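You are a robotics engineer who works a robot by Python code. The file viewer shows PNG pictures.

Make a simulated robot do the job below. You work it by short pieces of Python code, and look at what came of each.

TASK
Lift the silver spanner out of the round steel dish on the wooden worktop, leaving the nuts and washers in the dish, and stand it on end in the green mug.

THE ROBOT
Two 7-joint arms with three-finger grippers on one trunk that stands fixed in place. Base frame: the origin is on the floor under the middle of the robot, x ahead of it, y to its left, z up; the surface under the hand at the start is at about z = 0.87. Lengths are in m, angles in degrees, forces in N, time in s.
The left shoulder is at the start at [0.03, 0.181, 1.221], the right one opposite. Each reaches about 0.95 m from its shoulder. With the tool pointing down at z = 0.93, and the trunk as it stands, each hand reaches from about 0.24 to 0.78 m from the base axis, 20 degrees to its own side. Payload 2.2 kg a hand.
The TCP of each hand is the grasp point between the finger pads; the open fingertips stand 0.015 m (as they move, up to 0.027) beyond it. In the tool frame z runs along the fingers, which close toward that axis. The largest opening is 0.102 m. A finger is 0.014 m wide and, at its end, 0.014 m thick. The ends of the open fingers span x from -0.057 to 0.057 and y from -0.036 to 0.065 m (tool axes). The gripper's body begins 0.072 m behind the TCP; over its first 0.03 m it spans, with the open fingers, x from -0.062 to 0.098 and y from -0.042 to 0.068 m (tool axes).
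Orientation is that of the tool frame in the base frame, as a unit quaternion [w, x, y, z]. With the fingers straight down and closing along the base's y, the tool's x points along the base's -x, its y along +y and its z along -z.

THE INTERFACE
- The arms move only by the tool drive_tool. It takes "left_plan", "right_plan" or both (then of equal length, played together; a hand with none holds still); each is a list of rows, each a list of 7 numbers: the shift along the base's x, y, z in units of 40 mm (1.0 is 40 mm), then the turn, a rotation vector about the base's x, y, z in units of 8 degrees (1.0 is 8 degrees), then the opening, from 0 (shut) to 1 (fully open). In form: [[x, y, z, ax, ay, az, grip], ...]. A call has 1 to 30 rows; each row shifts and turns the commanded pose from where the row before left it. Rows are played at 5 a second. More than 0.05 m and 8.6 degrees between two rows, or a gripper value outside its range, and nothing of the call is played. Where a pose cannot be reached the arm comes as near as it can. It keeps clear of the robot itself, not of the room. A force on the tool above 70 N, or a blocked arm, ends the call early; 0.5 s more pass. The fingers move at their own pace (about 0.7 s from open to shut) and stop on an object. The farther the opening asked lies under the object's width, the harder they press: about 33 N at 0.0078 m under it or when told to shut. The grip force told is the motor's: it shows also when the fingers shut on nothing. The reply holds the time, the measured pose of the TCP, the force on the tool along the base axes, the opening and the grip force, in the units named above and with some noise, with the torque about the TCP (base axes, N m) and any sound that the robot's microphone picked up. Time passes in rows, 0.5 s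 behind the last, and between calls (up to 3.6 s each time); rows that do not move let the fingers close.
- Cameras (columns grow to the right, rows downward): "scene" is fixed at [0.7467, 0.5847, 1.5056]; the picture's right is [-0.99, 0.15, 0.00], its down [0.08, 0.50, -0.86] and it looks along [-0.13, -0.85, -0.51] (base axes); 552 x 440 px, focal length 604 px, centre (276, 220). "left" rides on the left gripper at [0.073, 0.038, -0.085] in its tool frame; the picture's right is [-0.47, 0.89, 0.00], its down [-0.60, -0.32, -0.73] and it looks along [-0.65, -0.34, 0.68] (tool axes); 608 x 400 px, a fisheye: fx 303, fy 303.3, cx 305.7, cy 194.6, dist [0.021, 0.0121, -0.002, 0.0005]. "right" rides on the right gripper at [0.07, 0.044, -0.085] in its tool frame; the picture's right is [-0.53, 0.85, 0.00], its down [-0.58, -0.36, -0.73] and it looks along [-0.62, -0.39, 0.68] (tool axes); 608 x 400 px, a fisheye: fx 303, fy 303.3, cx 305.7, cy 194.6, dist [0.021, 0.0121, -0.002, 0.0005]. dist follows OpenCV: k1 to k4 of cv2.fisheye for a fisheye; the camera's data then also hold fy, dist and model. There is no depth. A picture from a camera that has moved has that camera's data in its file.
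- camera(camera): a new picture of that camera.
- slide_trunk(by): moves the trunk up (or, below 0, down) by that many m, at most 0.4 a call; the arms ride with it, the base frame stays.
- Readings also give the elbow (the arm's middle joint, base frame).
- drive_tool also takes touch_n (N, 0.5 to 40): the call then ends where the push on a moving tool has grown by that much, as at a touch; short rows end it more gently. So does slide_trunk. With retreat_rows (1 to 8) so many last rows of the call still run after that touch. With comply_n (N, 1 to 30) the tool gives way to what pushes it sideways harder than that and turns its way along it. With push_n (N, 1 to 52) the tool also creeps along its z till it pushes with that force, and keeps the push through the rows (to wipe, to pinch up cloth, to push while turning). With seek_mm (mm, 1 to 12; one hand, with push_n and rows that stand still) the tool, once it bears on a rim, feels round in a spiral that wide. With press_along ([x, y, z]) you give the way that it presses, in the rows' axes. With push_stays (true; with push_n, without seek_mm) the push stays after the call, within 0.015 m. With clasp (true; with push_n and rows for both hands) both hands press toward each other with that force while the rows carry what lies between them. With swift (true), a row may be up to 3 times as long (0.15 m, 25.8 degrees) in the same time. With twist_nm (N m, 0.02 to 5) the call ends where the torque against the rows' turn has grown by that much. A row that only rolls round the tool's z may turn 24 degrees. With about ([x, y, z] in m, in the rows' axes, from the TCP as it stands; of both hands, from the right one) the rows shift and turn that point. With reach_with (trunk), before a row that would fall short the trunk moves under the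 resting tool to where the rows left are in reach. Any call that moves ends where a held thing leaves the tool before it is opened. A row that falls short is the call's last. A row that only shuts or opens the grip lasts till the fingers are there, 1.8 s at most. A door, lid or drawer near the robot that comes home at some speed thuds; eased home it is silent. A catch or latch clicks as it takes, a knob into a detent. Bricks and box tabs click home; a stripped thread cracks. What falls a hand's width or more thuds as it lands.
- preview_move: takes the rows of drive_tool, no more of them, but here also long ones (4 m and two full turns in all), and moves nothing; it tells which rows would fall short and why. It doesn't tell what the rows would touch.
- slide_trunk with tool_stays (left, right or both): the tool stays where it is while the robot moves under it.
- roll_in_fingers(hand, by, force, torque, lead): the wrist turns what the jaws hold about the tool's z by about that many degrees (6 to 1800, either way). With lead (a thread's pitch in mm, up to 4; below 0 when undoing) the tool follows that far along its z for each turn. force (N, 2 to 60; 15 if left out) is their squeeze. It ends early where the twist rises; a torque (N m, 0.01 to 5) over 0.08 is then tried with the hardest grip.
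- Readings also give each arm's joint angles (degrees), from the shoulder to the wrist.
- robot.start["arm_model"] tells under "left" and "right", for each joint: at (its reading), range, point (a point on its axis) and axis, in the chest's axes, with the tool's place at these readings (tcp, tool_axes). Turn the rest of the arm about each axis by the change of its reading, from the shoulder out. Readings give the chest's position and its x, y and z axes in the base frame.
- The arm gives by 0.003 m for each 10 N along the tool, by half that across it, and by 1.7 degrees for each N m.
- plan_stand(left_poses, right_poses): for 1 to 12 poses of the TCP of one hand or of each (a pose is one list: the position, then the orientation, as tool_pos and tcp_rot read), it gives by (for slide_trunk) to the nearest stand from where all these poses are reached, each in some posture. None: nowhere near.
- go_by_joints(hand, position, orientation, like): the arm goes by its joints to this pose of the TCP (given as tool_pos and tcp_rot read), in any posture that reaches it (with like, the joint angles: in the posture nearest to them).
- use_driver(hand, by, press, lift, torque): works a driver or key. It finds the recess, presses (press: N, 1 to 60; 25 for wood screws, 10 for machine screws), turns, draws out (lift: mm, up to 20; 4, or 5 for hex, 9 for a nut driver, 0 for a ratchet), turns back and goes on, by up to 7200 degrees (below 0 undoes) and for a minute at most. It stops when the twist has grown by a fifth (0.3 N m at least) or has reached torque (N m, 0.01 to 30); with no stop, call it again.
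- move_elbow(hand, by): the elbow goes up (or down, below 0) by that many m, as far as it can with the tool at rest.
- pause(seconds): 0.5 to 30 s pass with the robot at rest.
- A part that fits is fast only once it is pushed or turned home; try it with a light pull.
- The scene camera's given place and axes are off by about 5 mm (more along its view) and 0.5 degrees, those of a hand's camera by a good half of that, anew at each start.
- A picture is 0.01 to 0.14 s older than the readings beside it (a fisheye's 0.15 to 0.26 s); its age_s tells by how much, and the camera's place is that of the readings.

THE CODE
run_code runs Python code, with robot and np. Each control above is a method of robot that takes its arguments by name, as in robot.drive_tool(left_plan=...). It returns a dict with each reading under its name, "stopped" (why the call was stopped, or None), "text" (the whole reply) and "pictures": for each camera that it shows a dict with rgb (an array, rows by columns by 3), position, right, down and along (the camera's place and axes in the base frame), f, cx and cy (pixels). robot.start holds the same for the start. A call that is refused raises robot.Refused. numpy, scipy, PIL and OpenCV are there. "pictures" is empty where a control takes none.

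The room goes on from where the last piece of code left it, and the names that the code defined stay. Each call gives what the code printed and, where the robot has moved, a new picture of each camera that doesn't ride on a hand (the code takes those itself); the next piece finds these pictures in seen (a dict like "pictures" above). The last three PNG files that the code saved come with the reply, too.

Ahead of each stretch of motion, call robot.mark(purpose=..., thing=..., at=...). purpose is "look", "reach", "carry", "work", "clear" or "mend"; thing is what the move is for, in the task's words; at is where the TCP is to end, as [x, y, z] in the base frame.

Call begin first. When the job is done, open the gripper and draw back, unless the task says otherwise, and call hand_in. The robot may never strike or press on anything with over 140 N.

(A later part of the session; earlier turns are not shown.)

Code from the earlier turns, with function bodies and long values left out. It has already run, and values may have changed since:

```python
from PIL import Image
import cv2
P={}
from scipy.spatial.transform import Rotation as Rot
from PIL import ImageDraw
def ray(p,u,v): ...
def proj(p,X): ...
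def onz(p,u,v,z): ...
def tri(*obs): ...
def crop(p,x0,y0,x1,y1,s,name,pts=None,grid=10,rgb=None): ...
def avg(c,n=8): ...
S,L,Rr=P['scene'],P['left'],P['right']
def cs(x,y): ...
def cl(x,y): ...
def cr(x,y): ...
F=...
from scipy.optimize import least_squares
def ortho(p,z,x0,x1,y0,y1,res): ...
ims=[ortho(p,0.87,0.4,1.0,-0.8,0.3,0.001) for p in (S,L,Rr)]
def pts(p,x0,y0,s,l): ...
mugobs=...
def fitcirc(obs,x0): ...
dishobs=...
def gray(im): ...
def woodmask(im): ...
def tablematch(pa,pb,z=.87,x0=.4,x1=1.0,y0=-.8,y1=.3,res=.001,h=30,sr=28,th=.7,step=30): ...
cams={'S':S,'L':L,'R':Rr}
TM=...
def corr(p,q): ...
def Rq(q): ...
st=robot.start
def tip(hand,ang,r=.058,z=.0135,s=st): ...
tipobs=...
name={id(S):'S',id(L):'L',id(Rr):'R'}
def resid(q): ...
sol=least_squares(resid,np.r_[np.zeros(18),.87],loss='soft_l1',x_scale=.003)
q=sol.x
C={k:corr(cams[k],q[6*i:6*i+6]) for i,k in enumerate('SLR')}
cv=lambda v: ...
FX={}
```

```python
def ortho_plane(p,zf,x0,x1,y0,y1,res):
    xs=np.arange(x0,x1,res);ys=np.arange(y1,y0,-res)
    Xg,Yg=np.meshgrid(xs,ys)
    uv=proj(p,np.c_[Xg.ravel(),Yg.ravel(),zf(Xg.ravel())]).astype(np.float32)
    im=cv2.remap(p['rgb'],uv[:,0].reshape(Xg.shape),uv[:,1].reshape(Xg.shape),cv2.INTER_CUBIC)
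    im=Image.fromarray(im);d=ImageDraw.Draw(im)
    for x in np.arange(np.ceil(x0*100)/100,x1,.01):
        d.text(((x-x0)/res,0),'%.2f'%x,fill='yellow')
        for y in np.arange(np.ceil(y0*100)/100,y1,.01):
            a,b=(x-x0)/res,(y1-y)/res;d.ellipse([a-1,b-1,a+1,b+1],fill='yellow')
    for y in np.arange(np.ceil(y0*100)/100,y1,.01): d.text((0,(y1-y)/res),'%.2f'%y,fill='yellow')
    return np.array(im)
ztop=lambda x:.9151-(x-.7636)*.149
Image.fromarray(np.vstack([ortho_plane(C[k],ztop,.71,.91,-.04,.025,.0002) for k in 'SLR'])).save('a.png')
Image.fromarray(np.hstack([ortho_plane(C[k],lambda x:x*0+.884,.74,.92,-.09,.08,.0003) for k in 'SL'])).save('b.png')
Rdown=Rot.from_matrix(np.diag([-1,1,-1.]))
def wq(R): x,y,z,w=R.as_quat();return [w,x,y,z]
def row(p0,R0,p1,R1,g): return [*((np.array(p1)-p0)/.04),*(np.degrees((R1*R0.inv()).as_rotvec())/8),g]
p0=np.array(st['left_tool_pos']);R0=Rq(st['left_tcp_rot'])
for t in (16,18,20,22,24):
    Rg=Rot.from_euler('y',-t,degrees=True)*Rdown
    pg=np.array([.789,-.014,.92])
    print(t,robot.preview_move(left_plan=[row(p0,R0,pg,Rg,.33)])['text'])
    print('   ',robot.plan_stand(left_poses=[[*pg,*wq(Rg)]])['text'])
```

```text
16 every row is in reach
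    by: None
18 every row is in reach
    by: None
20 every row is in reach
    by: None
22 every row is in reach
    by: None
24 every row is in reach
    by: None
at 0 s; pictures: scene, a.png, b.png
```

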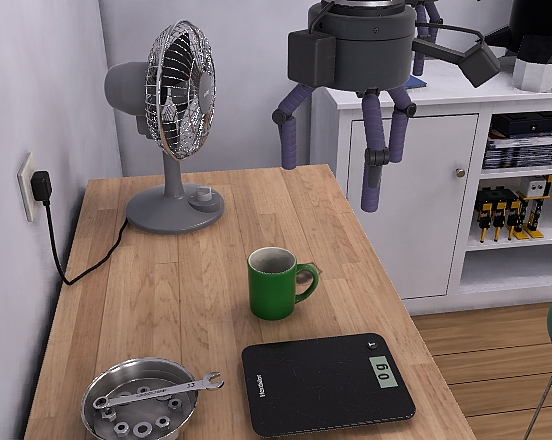

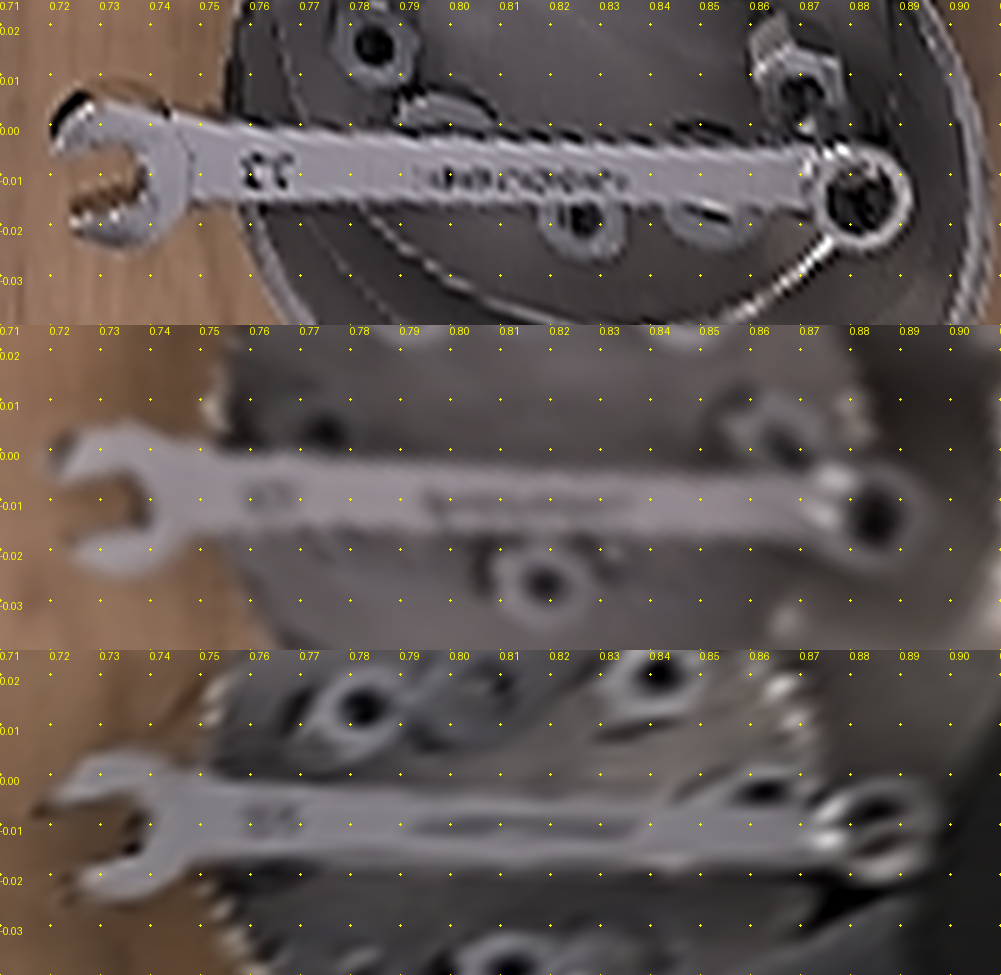

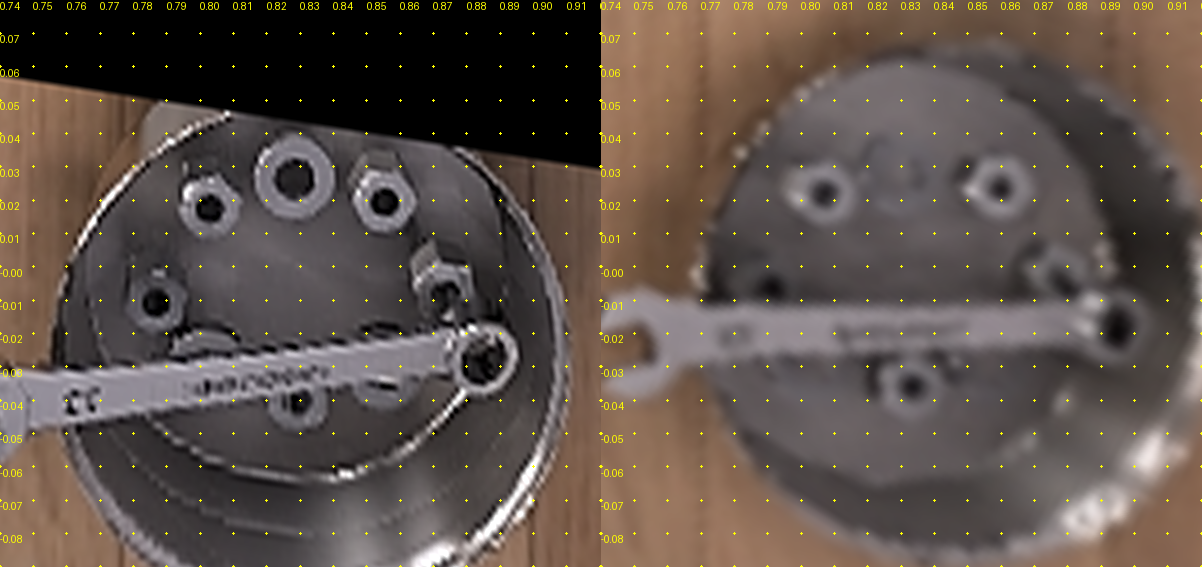

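```python
def E(ax,a): return Rot.from_euler(ax,a,degrees=True)
for t in (10,13,16,19,22):
    Rg=E('z',-1.5)*E('y',-t)*Rdown
    for x in (.79,.80,.81,.82):
        print(t,x,robot.preview_move(left_plan=[row(p0,R0,[x,-.014,.92],Rg,.33)])['text'][:260])
Rg=E('z',-1.5)*E('y',-19)*Rdown;pg=np.array([.789,-.014,.92])
for yaw in (70,80,90,100):
    Rm=E('z',yaw)*E('y',71.5-19)*Rdown
    p1=pg+[-.02,0,.1];p2=np.array([.624,-.205,1.09]);p3=np.array([.624,-.205,.985])
    print(yaw,robot.preview_move(left_plan=[row(p0,R0,pg,Rg,.33),row(pg,Rg,p1,Rg,0),row(p1,Rg,p2,Rm,0),row(p2,Rm,p3,Rm,0)])['text'],robot.plan_stand(left_poses=[[*p3,*wq(Rm)]])['text'])
```

```text
10 0.79 left hand would fall short: row 1 (row 1: the arm is stretched; short by 0.047 m and 1.0 degrees; no clear posture reaches the last pose from here; it does with the tool turned by [-1.0, -30.0, 0.0] degrees about the base axes; with reach_with the robot looks 
10 0.8 left hand would fall short: row 1 (row 1: the arm is stretched; short by 0.066 m and 1.0 degrees; no clear posture reaches the last pose from here; it does with the tool turned by [-1.0, -30.0, 0.0] degrees about the base axes; with reach_with the robot looks 
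10 0.81 left hand would fall short: row 1 (row 1: the arm is stretched; short by 0.085 m and 2.0 degrees; no clear posture reaches the last pose from here; it does with the tool turned by [-1.0, -30.0, 0.0] degrees about the base axes; with reach_with the robot looks 
10 0.82 left hand would fall short: row 1 (row 1: the arm is stretched; short by 0.104 m and 2.0 degrees; no clear posture reaches the last pose from here; with reach_with the robot looks for a place from which the rows are in reach)
13 0.79 left hand would fall short: row 1 (row 1: the arm is stretched; short by 0.023 m and 1.0 degrees; no clear posture reaches the last pose from here; it does with the tool turned by [-1.0, -30.0, 0.0] degrees about the base axes; with reach_with the robot looks 
13 0.8 left hand would fall short: row 1 (row 1: the arm is stretched; short by 0.043 m and 1.0 degrees; no clear posture reaches the last pose from here; it does with the tool turned by [-1.0, -30.0, 0.0] degrees about the base axes; with reach_with the robot looks 
13 0.81 left hand would fall short: row 1 (row 1: the arm is stretched; short by 0.063 m and 1.0 degrees; no clear posture reaches the last pose from here; it does with the tool turned by [-1.0, -30.0, 0.0] degrees about the base axes; with reach_with the robot looks 
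13 0.82 left hand would fall short: row 1 (row 1: the arm is stretched; short by 0.083 m and 2.0 degrees; no clear posture reaches the last pose from here; it does with the tool turned by [-1.0, -30.0, 0.0] degrees about the base axes; with reach_with the robot looks 
16 0.79 every row is in reach
16 0.8 left hand would fall short: row 1 (row 1: the arm is stretched; short by 0.02 m and 1.0 degrees; no clear posture reaches the last pose from here; it does with the tool turned by [-1.0, -30.0, 0.0] degrees about the base axes; with reach_with the robot looks f
16 0.81 left hand would fall short: row 1 (row 1: the arm is stretched; short by 0.038 m and 1.0 degrees; no clear posture reaches the last pose from here; it does with the tool turned by [-1.0, -30.0, 0.0] degrees about the base axes; with reach_with the robot looks 
16 0.82 left hand would fall short: row 1 (row 1: the arm is stretched; short by 0.062 m and 2.0 degrees; no clear posture reaches the last pose from here; it does with the tool turned by [-1.0, -30.0, 0.0] degrees about the base axes; with reach_with the robot looks 
19 0.79 every row is in reach
19 0.8 every row is in reach
19 0.81 left hand would fall short: row 1 (row 1: the arm is stretched; short by 0.016 m and 1.0 degrees; no clear posture reaches the last pose from here; it does with the tool turned by [-1.0, -30.0, 0.0] degrees about the base axes; with reach_with the robot looks 
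19 0.82 left hand would fall short: row 1 (row 1: the arm is stretched; short by 0.038 m and 1.0 degrees; no clear posture reaches the last pose from here; it does with the tool turned by [-1.0, -30.0, 0.0] degrees about the base axes; with reach_with the robot looks 
22 0.79 every row is in reach
22 0.8 every row is in reach
22 0.81 every row is in reach
22 0.82 left hand would fall short: row 1 (row 1: the arm is stretched; short by 0.016 m and 1.0 degrees; no clear posture reaches the last pose from here; it does with the tool turned by [-1.0, -30.0, 0.0] degrees about the base axes; with reach_with the robot looks 
70 every row is in reach by: None
80 every row is in reach by: -0.1
90 every row is in reach by: -0.1
100 every row is in reach by: -0.1
at 0 s; pictures: scene
```

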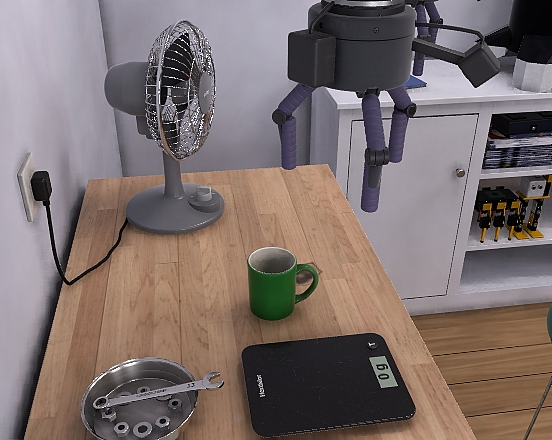

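```python
def ease(n,a=3,b=3):
    w=np.array([min(1,(i+.7)/(a+.7) if a else 1,(n-1-i+.7)/(b+.7) if b else 1) for i in range(n)]);return np.r_[0,np.cumsum(w)/w.sum()]
def seg(p0,R0,p1,R1,g0,g1,n,a=3,b=3):
    s=ease(n,a,b);full=np.array(row(np.array(p0),R0,p1,R1,0)[:6])
    return [[*map(float,full*(s[i+1]-s[i])),float(g0+(g1-g0)*s[i+1])] for i in range(n)]
def pose(r): return np.array(r['left_tool_pos']),Rq(r['left_tcp_rot'])
def show(r): print('\n'.join(l for l in r['text'].split('\n') if not l.startswith('right_')))
Rg=E('z',-1.5)*E('y',-19)*Rdown
G=np.array([.795,-.0096,.9085]);pg=G-Rg.apply([0,.0052,.0112]);pre=pg-Rg.apply([0,0,.05]);print(pg,pre)
robot.mark(purpose='reach',thing='silver spanner',at=[float(v) for v in pg])
r=robot.drive_tool(left_plan=seg(p0,R0,pre,Rg,1,.32,14));show(r);r1=r
L1=avg('left',4);S1=avg('scene',4);R1=avg('right',3)
crop(L1,0,0,608,400,2,'a.png',grid=50);crop(L1,200,70,420,290,5,'b.png',grid=20);crop(S1,70,270,260,440,6,'c.png')
```

```text
[ 0.79121877 -0.01470277  0.91908981] [ 0.77494594 -0.01427665  0.96636574]
time_s: 4.2
left_tool_pos: [0.7738, -0.0135, 0.9678]
left_tcp_rot: [0.166, 0.013, 0.986, -0.002]
left_force: [-0.6, 0.2, -0.4]
left_torque: [0.0, 0.0, -0.01]
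left_gripper_width: 0.0316
left_grip_force: 0.1
left_joint angles: [-14.2, 74.1, 5.8, 40.9, -31.1, 48.5, 28.0]
left_elbow: [0.3899, 0.1142, 1.2962]
left joints allow a turn about the tool's z of: [200.0, -150.0]
trunk travel left (down, up): [-0.305, 0.235]
chest position: [0.005, -0.0016, 1.2188]
chest axes: [[1.0, 0.0, -0.0033], [0.0, 1.0, 0.001], [0.0033, -0.001, 1.0]]
at 4 s; pictures: scene, a.png, b.png, c.png
```

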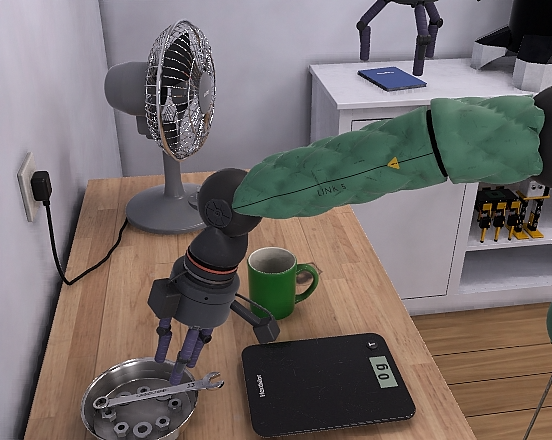

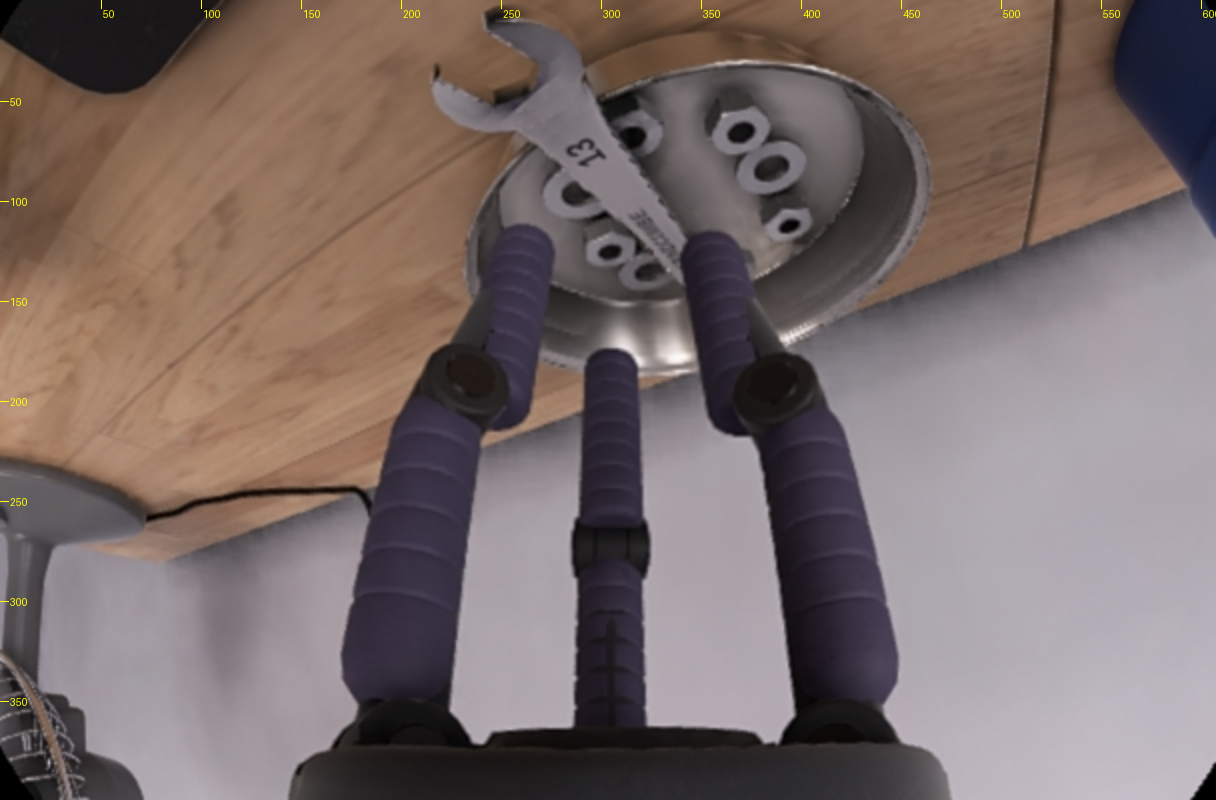

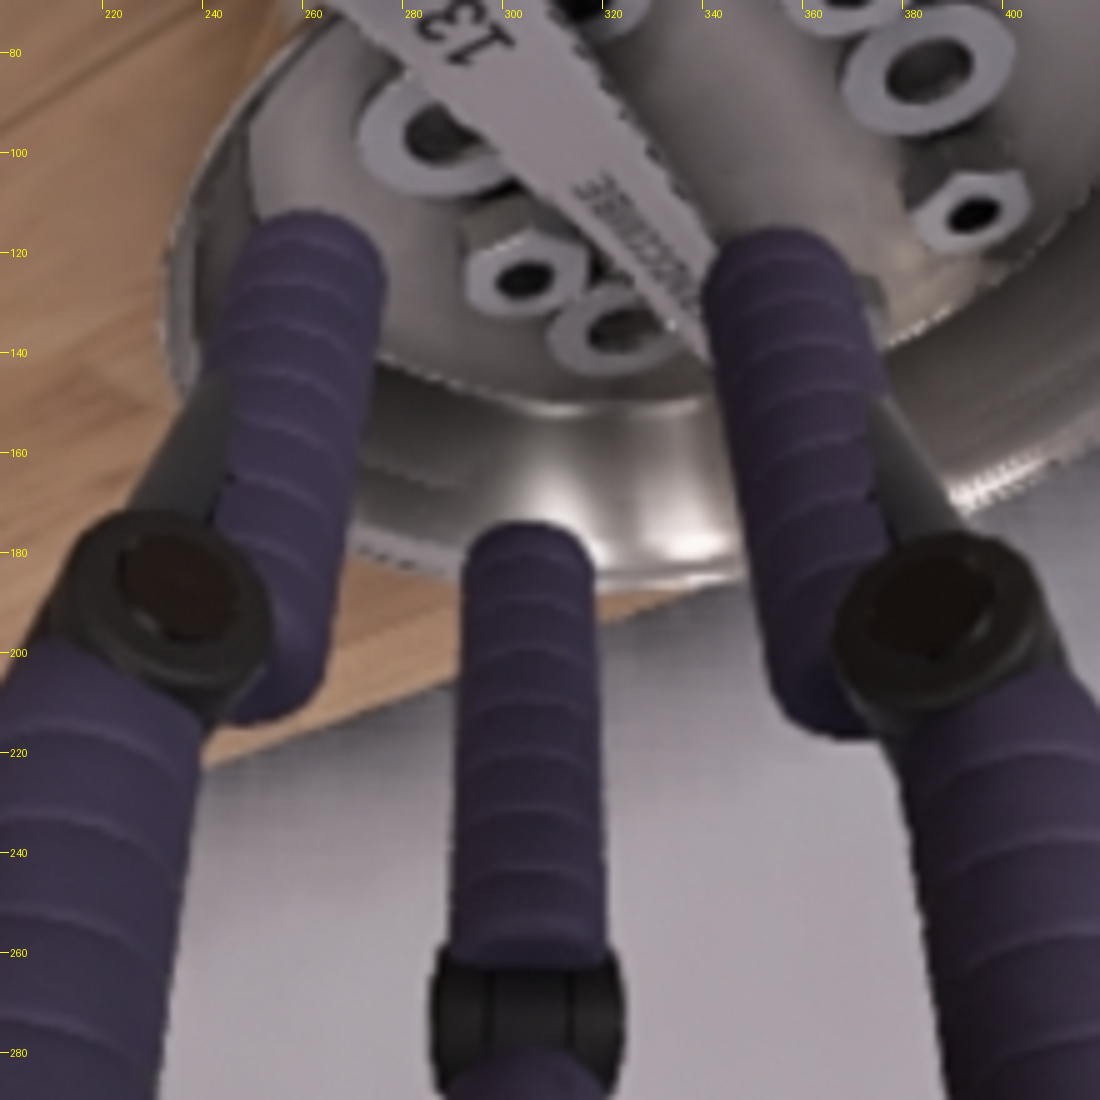

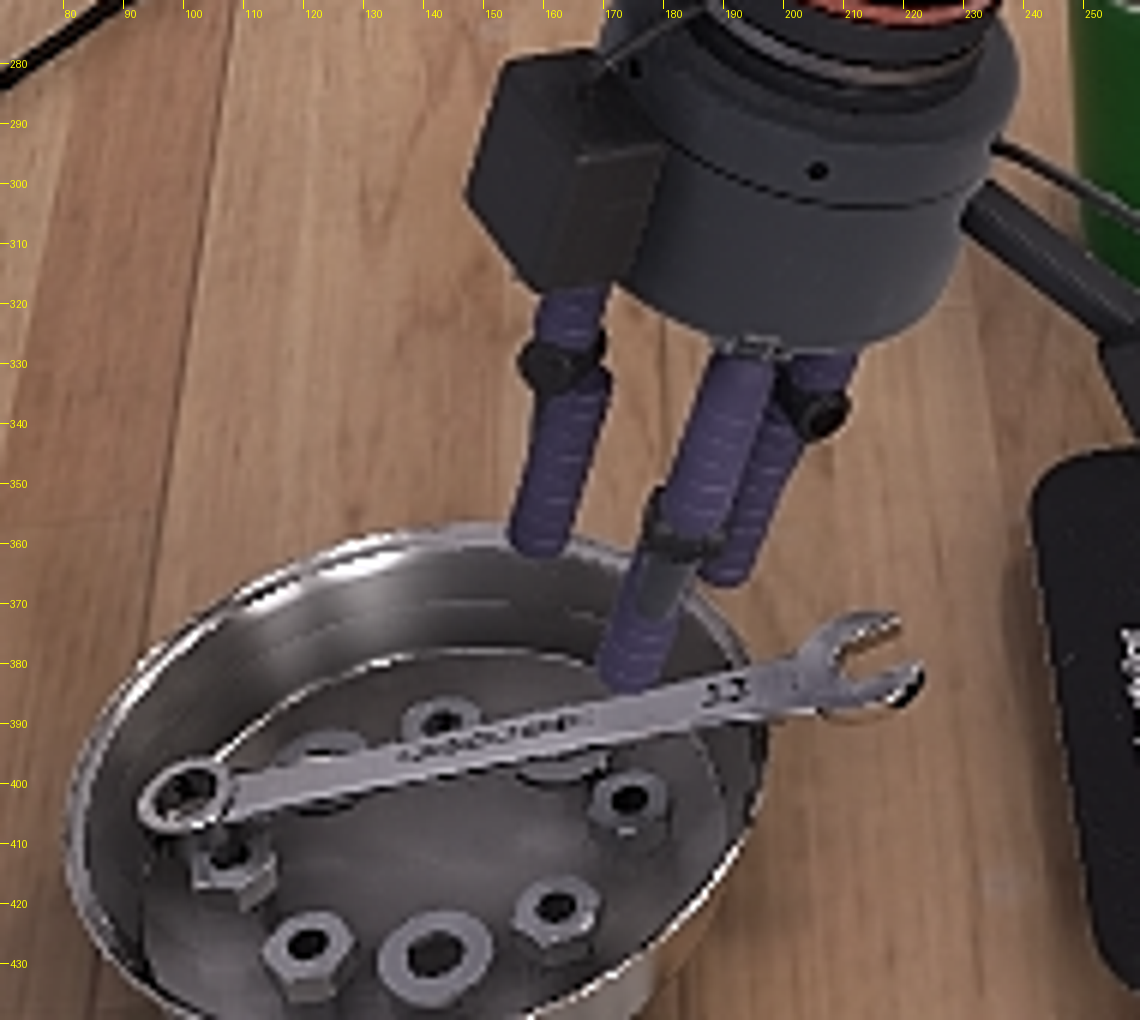

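```python
crop(L1,205,0,425,150,6,'a.png',grid=20)
L1c=corr(L1,q[6:12])
for k in FX: print(k,proj(L1c,FX[k]).round(1))
pm,Rm_=pose(r1)
def fingerpts(p,R,r,zs=(.027,.0,-.02)):
    o=[]
    for a in (90,210,330):
        for z in zs:
            for t in np.linspace(0,2*np.pi,24,endpoint=False):
                o.append(p+R.apply([r*np.cos(np.radians(a))+.007*np.cos(t),r*np.sin(np.radians(a))+.007*np.sin(t),z]))
    return np.array(o)
fp=fingerpts(pm,Rm_,.0316/2+.007)
crop(L1,200,70,420,290,5,'b.png',grid=20,pts=proj(L1,fp));crop(S1,130,320,230,420,10,'c.png',pts=proj(C['S'],fp))
print(Rm_.inv().apply(L1['position']-pm),R0.inv().apply(L['position']-p0))
print(robot.camera(camera='left')['text'])
```

```text
ring [[357.  155.5]]
13 [[285.8  74. ]]
throat [[253.3  44.7]]
tipA [[210.1  39.7]]
tipB [[236.9  10.4]]
nut1 [[364.4  63.9]]
nut2 [[390.2 110.9]]
nut3 [[300.4 124.5]]
nut4 [[310.4  67.5]]
nut5 [[363.9 137.4]]
[ 0.07090768  0.03663803 -0.08520015] [ 0.0717      0.03607253 -0.08622803]
taken
at 4 s; pictures: a.png, b.png, c.png
```

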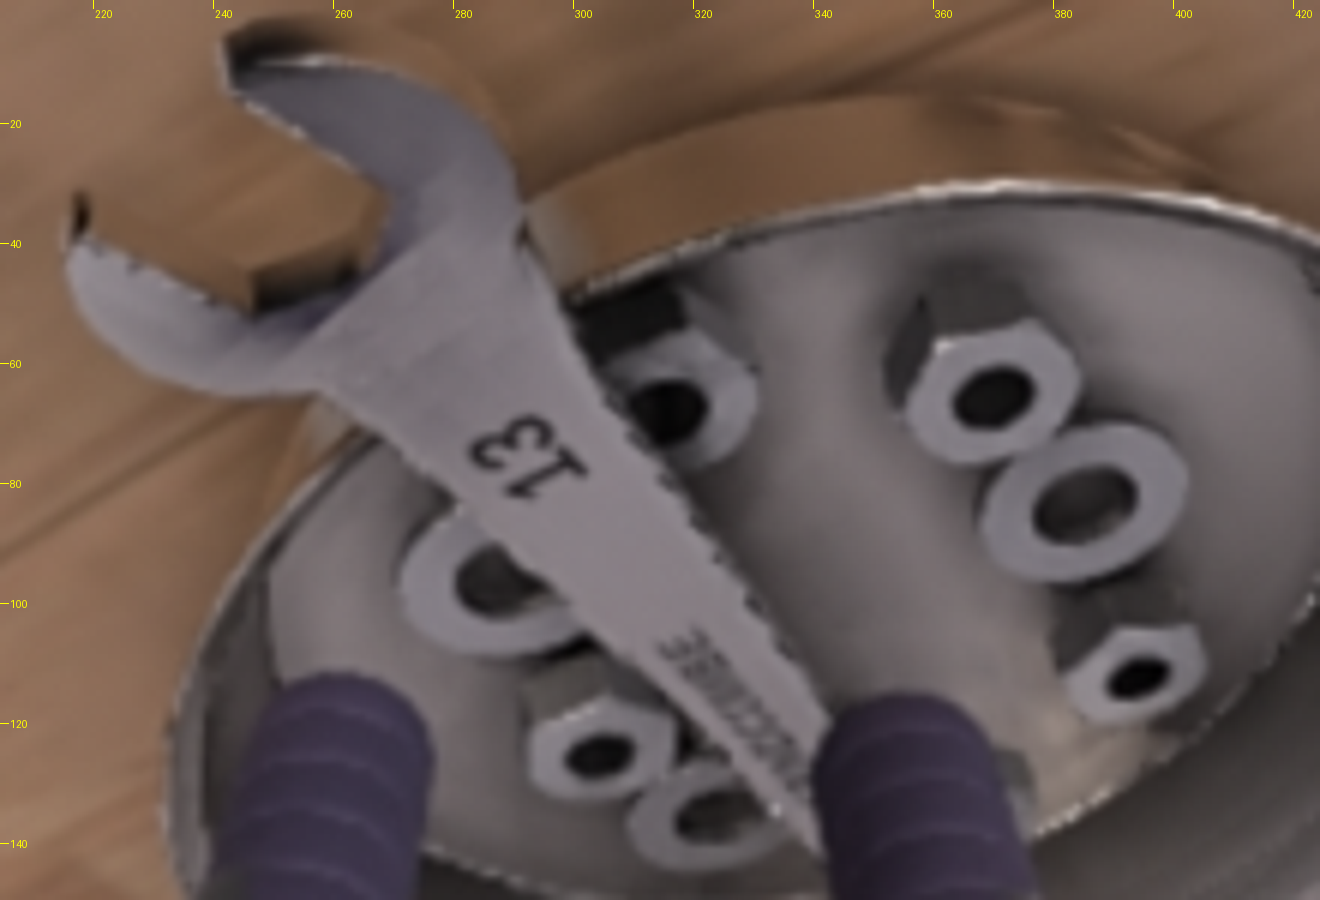

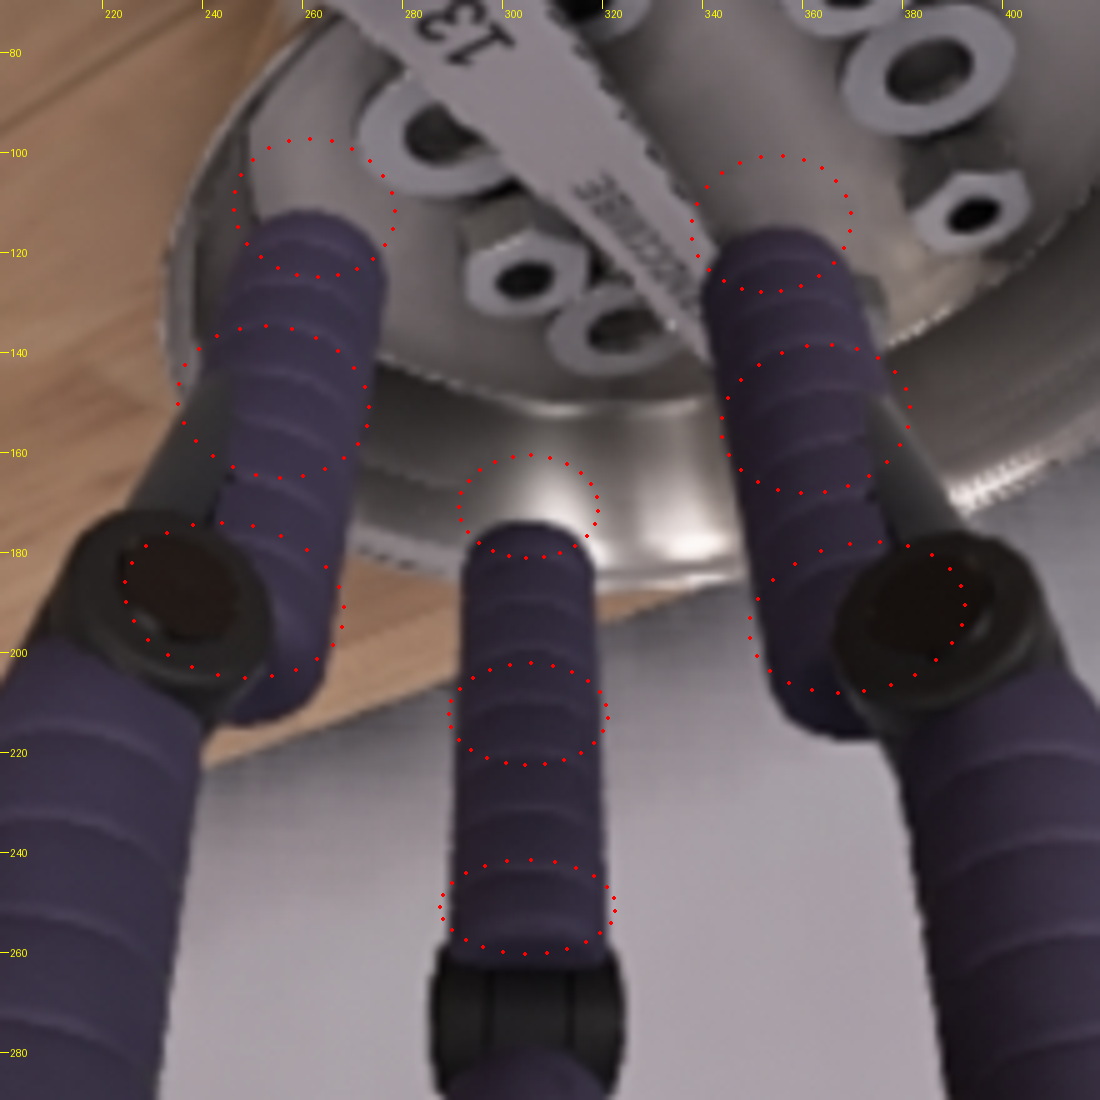

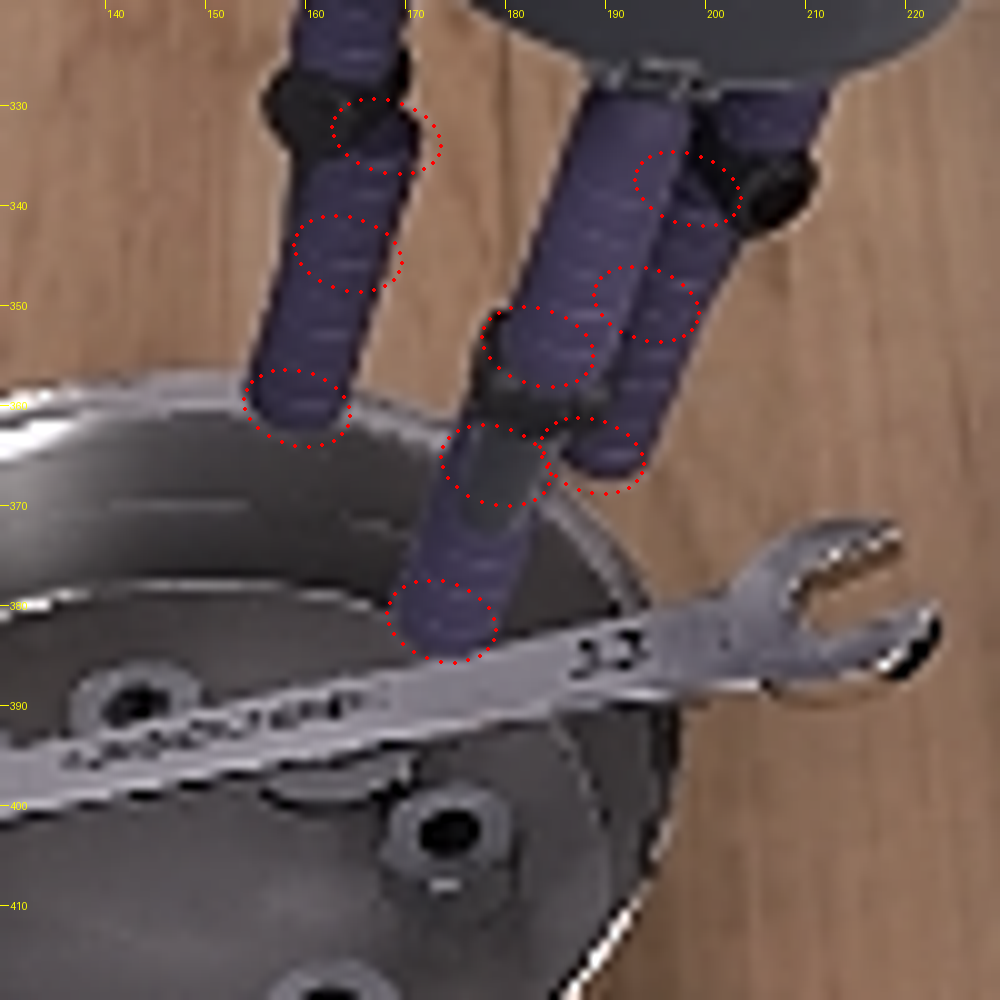

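```python
def c1(x,y): return (205+x/6-.5,y/6-.5)
F2={k:[(name[id(p)],a,b) for p,a,b in v] for k,v in F.items()}
for k,xy in {'13':(527,457),'tipA':(80,238),'tipB':(232,78),'nut1':(993,398),'nut2':(1138,678),'nut3':(600,755),'nut4':(667,411)}.items(): F2[k].append(('M',*c1(*xy)))
F2['w1']=[('S',*cs(507,588)[1:]),('M',*c1(1085,505))]
sil=[]
def addsil(cam,st_,ang,x0,y0,s,l):
    for x,y in l: sil.append((cam,st_,ang,x0+x/s-.5,y0+y/s-.5))
addsil('M',1,330,200,70,5,[(310,209),(270,218),(247,240),(232,280),(210,360),(350,218),(377,245),(386,285),(374,360),(358,480),(335,620)])
addsil('M',1,90,200,70,5,[(780,227),(740,233),(712,255),(702,295),(715,370),(735,490),(760,630),(820,237),(845,265),(865,320),(882,380)])
addsil('M',1,210,200,70,5,[(528,520),(490,527),(467,550),(461,590),(456,750),(450,930),(565,527),(588,550),(595,590),(601,750),(608,930)])
addsil('L',0,330,110,65,10,[(690,278),(610,295),(540,365),(440,510),(780,305),(845,370),(875,460),(850,540),(770,680),(690,840)])
addsil('L',0,90,0,0,2,[(878,206),(852,218),(844,240),(905,218),(935,262),(870,300),(915,390)])
addsil('L',0,210,0,0,2,[(606,468),(585,482),(629,482),(582,550),(632,550),(580,620),(634,620)])
addsil('S',1,210,130,320,10,[(295,430),(250,405),(345,415),(262,310),(368,310),(278,230),(392,230)])
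addsil('S',1,330,130,320,10,[(605,477),(568,462),(643,462),(675,380),(712,300)])
addsil('S',1,90,130,320,10,[(400,625),(500,630),(420,545),(527,545)])
addsil('S',0,90,260,0,5,[(547,1062),(505,1035),(590,1035),(512,940),(598,950),(515,1053),(578,1055)])
addsil('S',0,210,260,0,5,[(145,849),(108,825),(181,825),(108,740),(180,740),(180,640)])
addsil('S',0,330,260,0,5,[(677,813),(645,790),(709,795),(654,680),(724,680),(664,590)])
Ls=robot.camera(camera='left')
camT=np.array([.0717,.0364,-.0857])
# tool poses from the averaged camera poses
Mt=(R0.inv().as_matrix()@np.c_[L['right'],L['down'],L['along']]+Rm_.inv().as_matrix()@np.c_[L1['right'],L1['down'],L1['along']])/2
tools=[(p0,R0),(pm,Rm_)]
def camfrom(p,R,base):
    o=dict(base);o['position']=p+R.apply(camT);o['right'],o['down'],o['along']=(R.as_matrix()@Mt).T;return o
def unpack(x):
    T=[(tools[i][0]+x[19+6*i:22+6*i],Rot.from_rotvec(x[22+6*i:25+6*i])*tools[i][1]) for i in (0,1)]
    Cc={'S':corr(S,x[:6]),'R':corr(Rr,x[12:18]),'L':corr(camfrom(*T[0],L),x[6:12]),'M':corr(camfrom(*T[1],L1),x[6:12])}
    return T,Cc
def sildist(cam,T,ang,u,v,r,zt,rf,rc):
    o,d=ray(cam,u,v);o=T[1].inv().apply(o-T[0]);d=T[1].inv().apply(d)
    c=np.array([r*np.cos(np.radians(ang)),r*np.sin(np.radians(ang))]);t0=(c-o[:2])@d[:2]/(d[:2]@d[:2])
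    X=o+np.outer(t0+np.linspace(-.02,.02,401),d)
    return np.min(np.hypot(np.maximum(np.linalg.norm(X[:,:2]-c,axis=1)-(rf-rc),0),np.maximum(X[:,2]-(zt-rc),0)))-rc
def resid2(x):
    T,Cc=unpack(x);z=x[18];r=[]
    for a,b,u,v in TM[::3]: r+=list((proj(Cc[b],onz(Cc[a],*u,z))[0]-v)/.5)
    for k,v in F2.items():
        ob=[(Cc[p],a,b) for p,a,b in v];X=triw(ob)
        for p,a,b in ob: r+=list((proj(p,X)[0]-[a,b])/(.8 if k[0] in 'tr' else .35))
    for cam,s_,ang,u,v in sil: r.append(sildist(Cc[cam],T[s_],ang,u,v,x[31+s_],x[33+s_],x[35],x[36])/(.0005 if cam=='S' else .0003))
    r+=list(x[:6]/[.004,.004,.008,.007,.007,.007])+list(x[6:12]/[.003,.003,.004,.005,.005,.005])+list(x[12:18]/[.003,.003,.004,.006,.006,.006])+[(z-.87)/.004]
    r+=list(x[19:31]/np.tile([.001]*3+[.003]*3,2))+list((x[31:37]-xf)/[.001,.001,.001,.001,.001,.002])
    return np.array(r)
def triw(ob):
    X,_=tri(*ob);A=np.zeros((3,3));b=np.zeros(3)
    for p,u,v in ob:
        o,d=ray(p,u,v);w=(p['f']/np.linalg.norm(X-o))**2;M=w*(np.eye(3)-np.outer(d,d));A+=M;b+=M@o
    return np.linalg.solve(A,b)
xf=np.array([.057,.0228,.015,.027,.0065,.003])
sol2=least_squares(resid2,np.r_[q,np.zeros(12),xf],loss='soft_l1',x_scale=.002,diff_step=None,max_nfev=30);x2=sol2.x
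np.set_printoptions(suppress=True,linewidth=150)
print(x2[:19].round(4),'\n',x2[19:31].round(4),'\n',x2[31:].round(4),np.std(sol2.fun))
T,C2=unpack(x2)
for k,v in F2.items():
    FX[k]=triw([(C2[p],a,b) for p,a,b in v]);print(k,FX[k].round(4),'tool',T[1][1].inv().apply(FX[k]-T[1][0]).round(4))
cv2_=lambda v:[(C2[name[id(p)]],a,b) for p,a,b in v]
print('mug',fitcirc(cv2_(mugobs),[.65,-.22,.97,.04]));print('dish',fitcirc(cv2_(dishobs),[.83,0,.9,.07]))
ztop=lambda x:FX['13'][2]-(x-FX['13'][0])*.149
Image.fromarray(np.vstack([ortho_plane(C2[k],ztop,.71,.91,-.04,.025,.0002) for k in 'SMR'])).save('a.png')
```

```text
[ 0.0031 -0.0025  0.0043  0.0053  0.0042 -0.0009  0.0003 -0.0048 -0.0047 -0.0068  0.0019  0.0007  0.001   0.0002  0.0027 -0.0021  0.0055  0.0018
  0.8706] 
 [ 0.0003  0.0004 -0.0001 -0.0029 -0.0016 -0.0011 -0.0003 -0.0003  0.     -0.0015  0.0007  0.0009] 
 [0.0581 0.0239 0.0144 0.0275 0.0067 0.003 ] 0.5417048916220266
ring [ 0.8804 -0.0099  0.9012] tool [-0.0791  0.0067  0.0978]
13 [ 0.7631 -0.0073  0.9165] tool [0.0268 0.0063 0.045 ]
throat [ 0.7382 -0.0082  0.9203] tool [0.049  0.0048 0.0333]
tipA [ 0.7238 -0.0185  0.9224] tool [ 0.0617 -0.0059  0.0268]
tipB [ 0.7201 -0.0038  0.9226] tool [0.0655 0.0088 0.0251]
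nut1 [0.8016 0.026  0.8929] tool [-0.0011  0.0406  0.0796]
nut2 [0.8534 0.0281 0.8931] tool [-0.05    0.044   0.0964]
nut3 [ 0.8273 -0.0311  0.8931] tool [-0.0268 -0.0158  0.0883]
nut4 [ 0.7856 -0.0017  0.8931] tool [0.0134 0.0125 0.0745]
nut5 [0.8709 0.0011 0.8939] tool [-0.0675  0.0175  0.1015]
w1 [0.8274 0.0301 0.8876] tool [-0.0236  0.0454  0.093 ]
mug (array([ 0.6243, -0.2091,  0.9659,  0.0373]), np.float64(0.0005))
dish (array([0.828 , 0.0011, 0.9126, 0.0731]), np.float64(0.0009))
at 4 s; pictures: a.png
```

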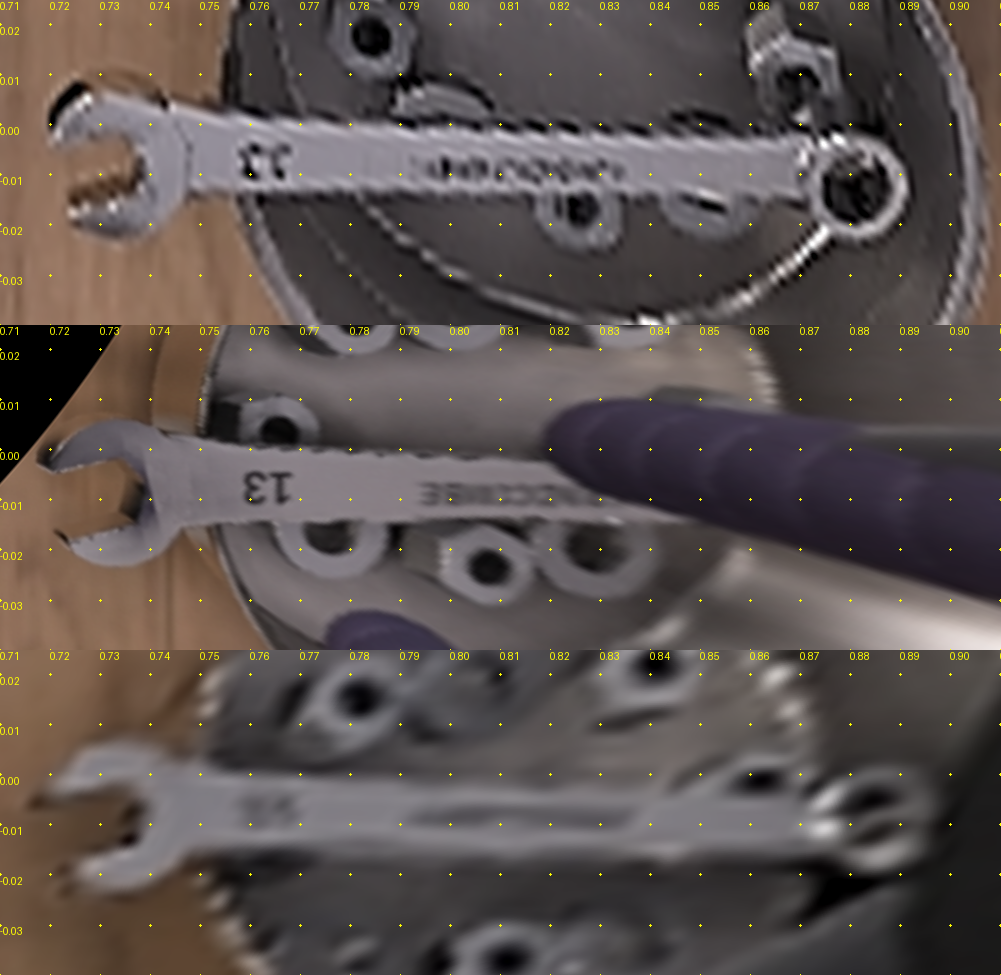

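```python
Rg2=E('z',-.7)*E('y',-19)*Rdown
G=np.array([.795,-.0078,.910]);pg=G-Rg2.apply([0,.0046,.012]);print(pg)
robot.mark(purpose='reach',thing='silver spanner',at=[float(v) for v in pg])
r=robot.drive_tool(left_plan=seg(T[1][0],Rg,pg,Rg2,.32,.32,6,1,2),touch_n=3);show(r);r2=r
L2=avg('left',3);S2=avg('scene',3)
crop(L2,150,0,500,300,3,'a.png',grid=20);crop(S2,70,320,260,440,6,'c.png')
def toolfromcam(p):
    M=np.c_[p['right'],p['down'],p['along']];R=Rot.from_matrix(M@np.linalg.inv(Mt));return p['position']-R.apply(camT),R
print(toolfromcam(L2)[0])
L2c=corr(L2,x2[6:12])
crop(L2,150,0,500,300,3,'a.png',grid=20,pts=proj(L2c,np.array(list(FX.values()))))
```

```text
[ 0.79103728 -0.01235193  0.92134622]
time_s: 6.8
left_tool_pos: [0.7916, -0.0131, 0.9222]
left_tcp_rot: [0.164, 0.008, 0.986, 0.0]
left_force: [0.3, -0.2, -0.8]
left_torque: [0.0, 0.0, 0.03]
left_gripper_width: 0.0316
left_grip_force: 0.0
left_joint angles: [-12.6, 86.9, 0.4, 29.3, -29.3, 51.6, 24.3]
left_elbow: [0.397, 0.0974, 1.2311]
left joints allow a turn about the tool's z of: [190.0, -150.0]
trunk travel left (down, up): [-0.305, 0.235]
chest position: [0.005, -0.0016, 1.2188]
chest axes: [[1.0, 0.0, -0.0034], [0.0, 1.0, 0.0011], [0.0034, -0.0011, 1.0]]
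[ 0.79308428 -0.01009813  0.92203662]
at 7 s; pictures: scene, c.png, a.png
```

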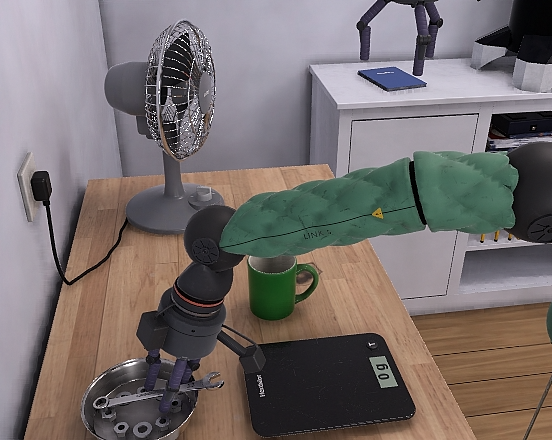

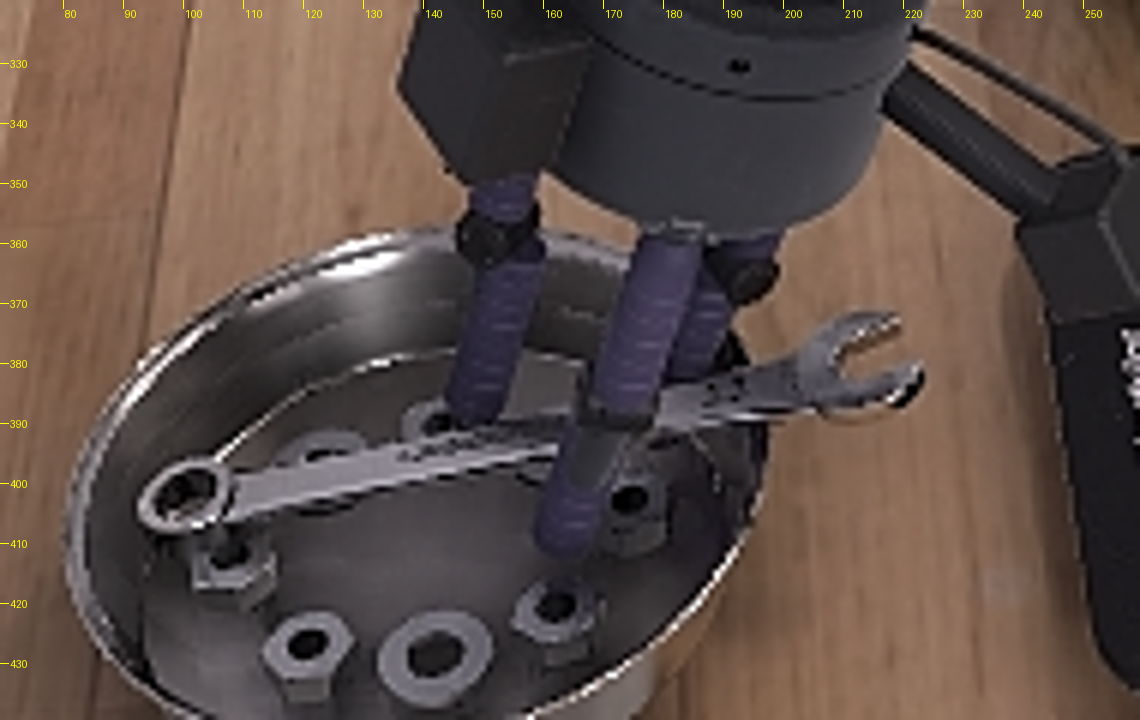

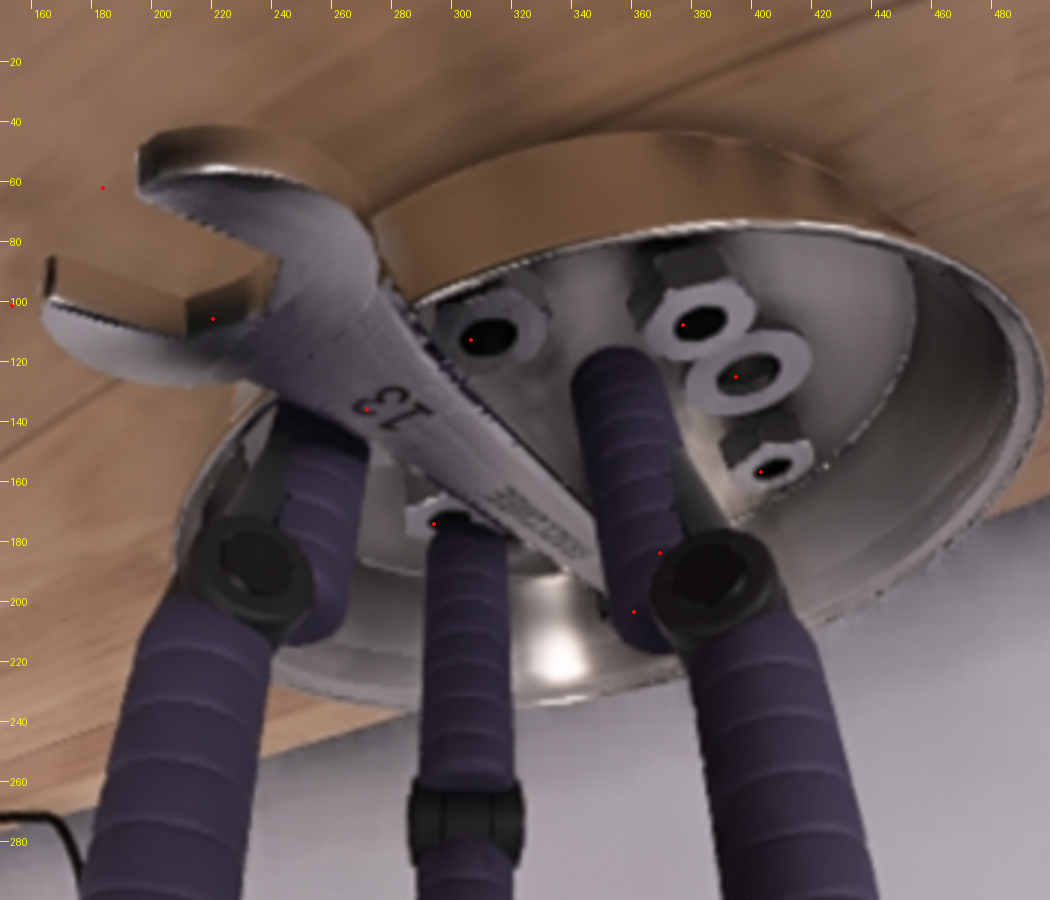

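```python
def c2(x,y): return (150+x/3-.5,y/3-.5)
ob={'13':(391,409),'tipA':(48,300),'tipB':(142,186),'nut1':(701,323),'nut2':(774,468),'nut3':(450,522),'nut4':(492,337),'w1':(748,373)}
pa,Ra=pose(r2)
def rs(x):
    c=corr(camfrom(pa+x[:3],Rot.from_rotvec(x[3:])*Ra,L2),x2[6:12])
    return np.r_[np.concatenate([(proj(c,FX[k])[0]-c2(*v))/(1.5 if k[0]=='t' else .5) for k,v in ob.items()]),x[3:]/.003]
s=least_squares(rs,np.zeros(6),x_scale=.001);print(pa+s.x[:3],s.x,s.fun.round(1))
pt,Rt=pa+s.x[:3],Rot.from_rotvec(s.x[3:])*Ra
print('G in tool',Rt.inv().apply(G-pt))
for i in range(4): print(toolfromcam(robot.camera(camera='left')['pictures']['left'])[0])
```

```text
[ 0.79120274 -0.01251021  0.92244725] [-0.00039726  0.00058979  0.00024725  0.00071865 -0.00228734 -0.00242372] [ 1.1 -1.1 -0.5  0.5 -0.1 -0.3 -0.5  0.2 -0.2  0.3 -0.3 -0.6 -1.1  0.4  1.   1.1  0.2 -0.8 -0.8]
G in tool [0.00055261 0.00473641 0.01299232]
[ 0.79308428 -0.01009813  0.92203662]
[ 0.79308428 -0.01009813  0.92203662]
[ 0.79308428 -0.01009813  0.92203662]
[ 0.79308428 -0.01009813  0.92203662]
at 7 s; pictures: none, as the robot has not moved
```

```python
robot.mark(purpose='reach',thing='silver spanner',at=[float(v) for v in pg])
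r=robot.drive_tool(left_plan=[[0,0,-.016,0,0,0,.27],[0,0,-.016,0,0,0,.23],[0,0,0,0,0,0,.19],[0,0,0,0,0,0,.12],[0,0,0,0,0,0,0],[0,0,0,0,0,0,0]]);show(r);r3=r
L3=avg('left',3);S3=avg('scene',3)
crop(L3,150,0,500,300,3,'a.png',grid=20);crop(S3,70,320,260,440,6,'c.png')
```

```text
time_s: 9.4
left_tool_pos: [0.7929, -0.0141, 0.9214]
left_tcp_rot: [0.167, 0.007, 0.986, 0.0]
left_force: [0.8, 0.3, 2.0]
left_mean force: [0.27, 0.46, 1.82]
left_torque: [0.05, -0.07, 0.0]
left_gripper_width: 0.0191
left_grip_force: 30.4
left_joint angles: [-12.7, 86.7, 0.8, 29.5, -29.8, 51.0, 25.0]
left_elbow: [0.3942, 0.1001, 1.2294]
left joints allow a turn about the tool's z of: [190.0, -150.0]
trunk travel left (down, up): [-0.305, 0.235]
chest position: [0.0048, -0.0015, 1.2188]
chest axes: [[1.0, 0.0, -0.0032], [0.0, 1.0, 0.001], [0.0032, -0.001, 1.0]]
at 9 s; pictures: scene, a.png, c.png
```

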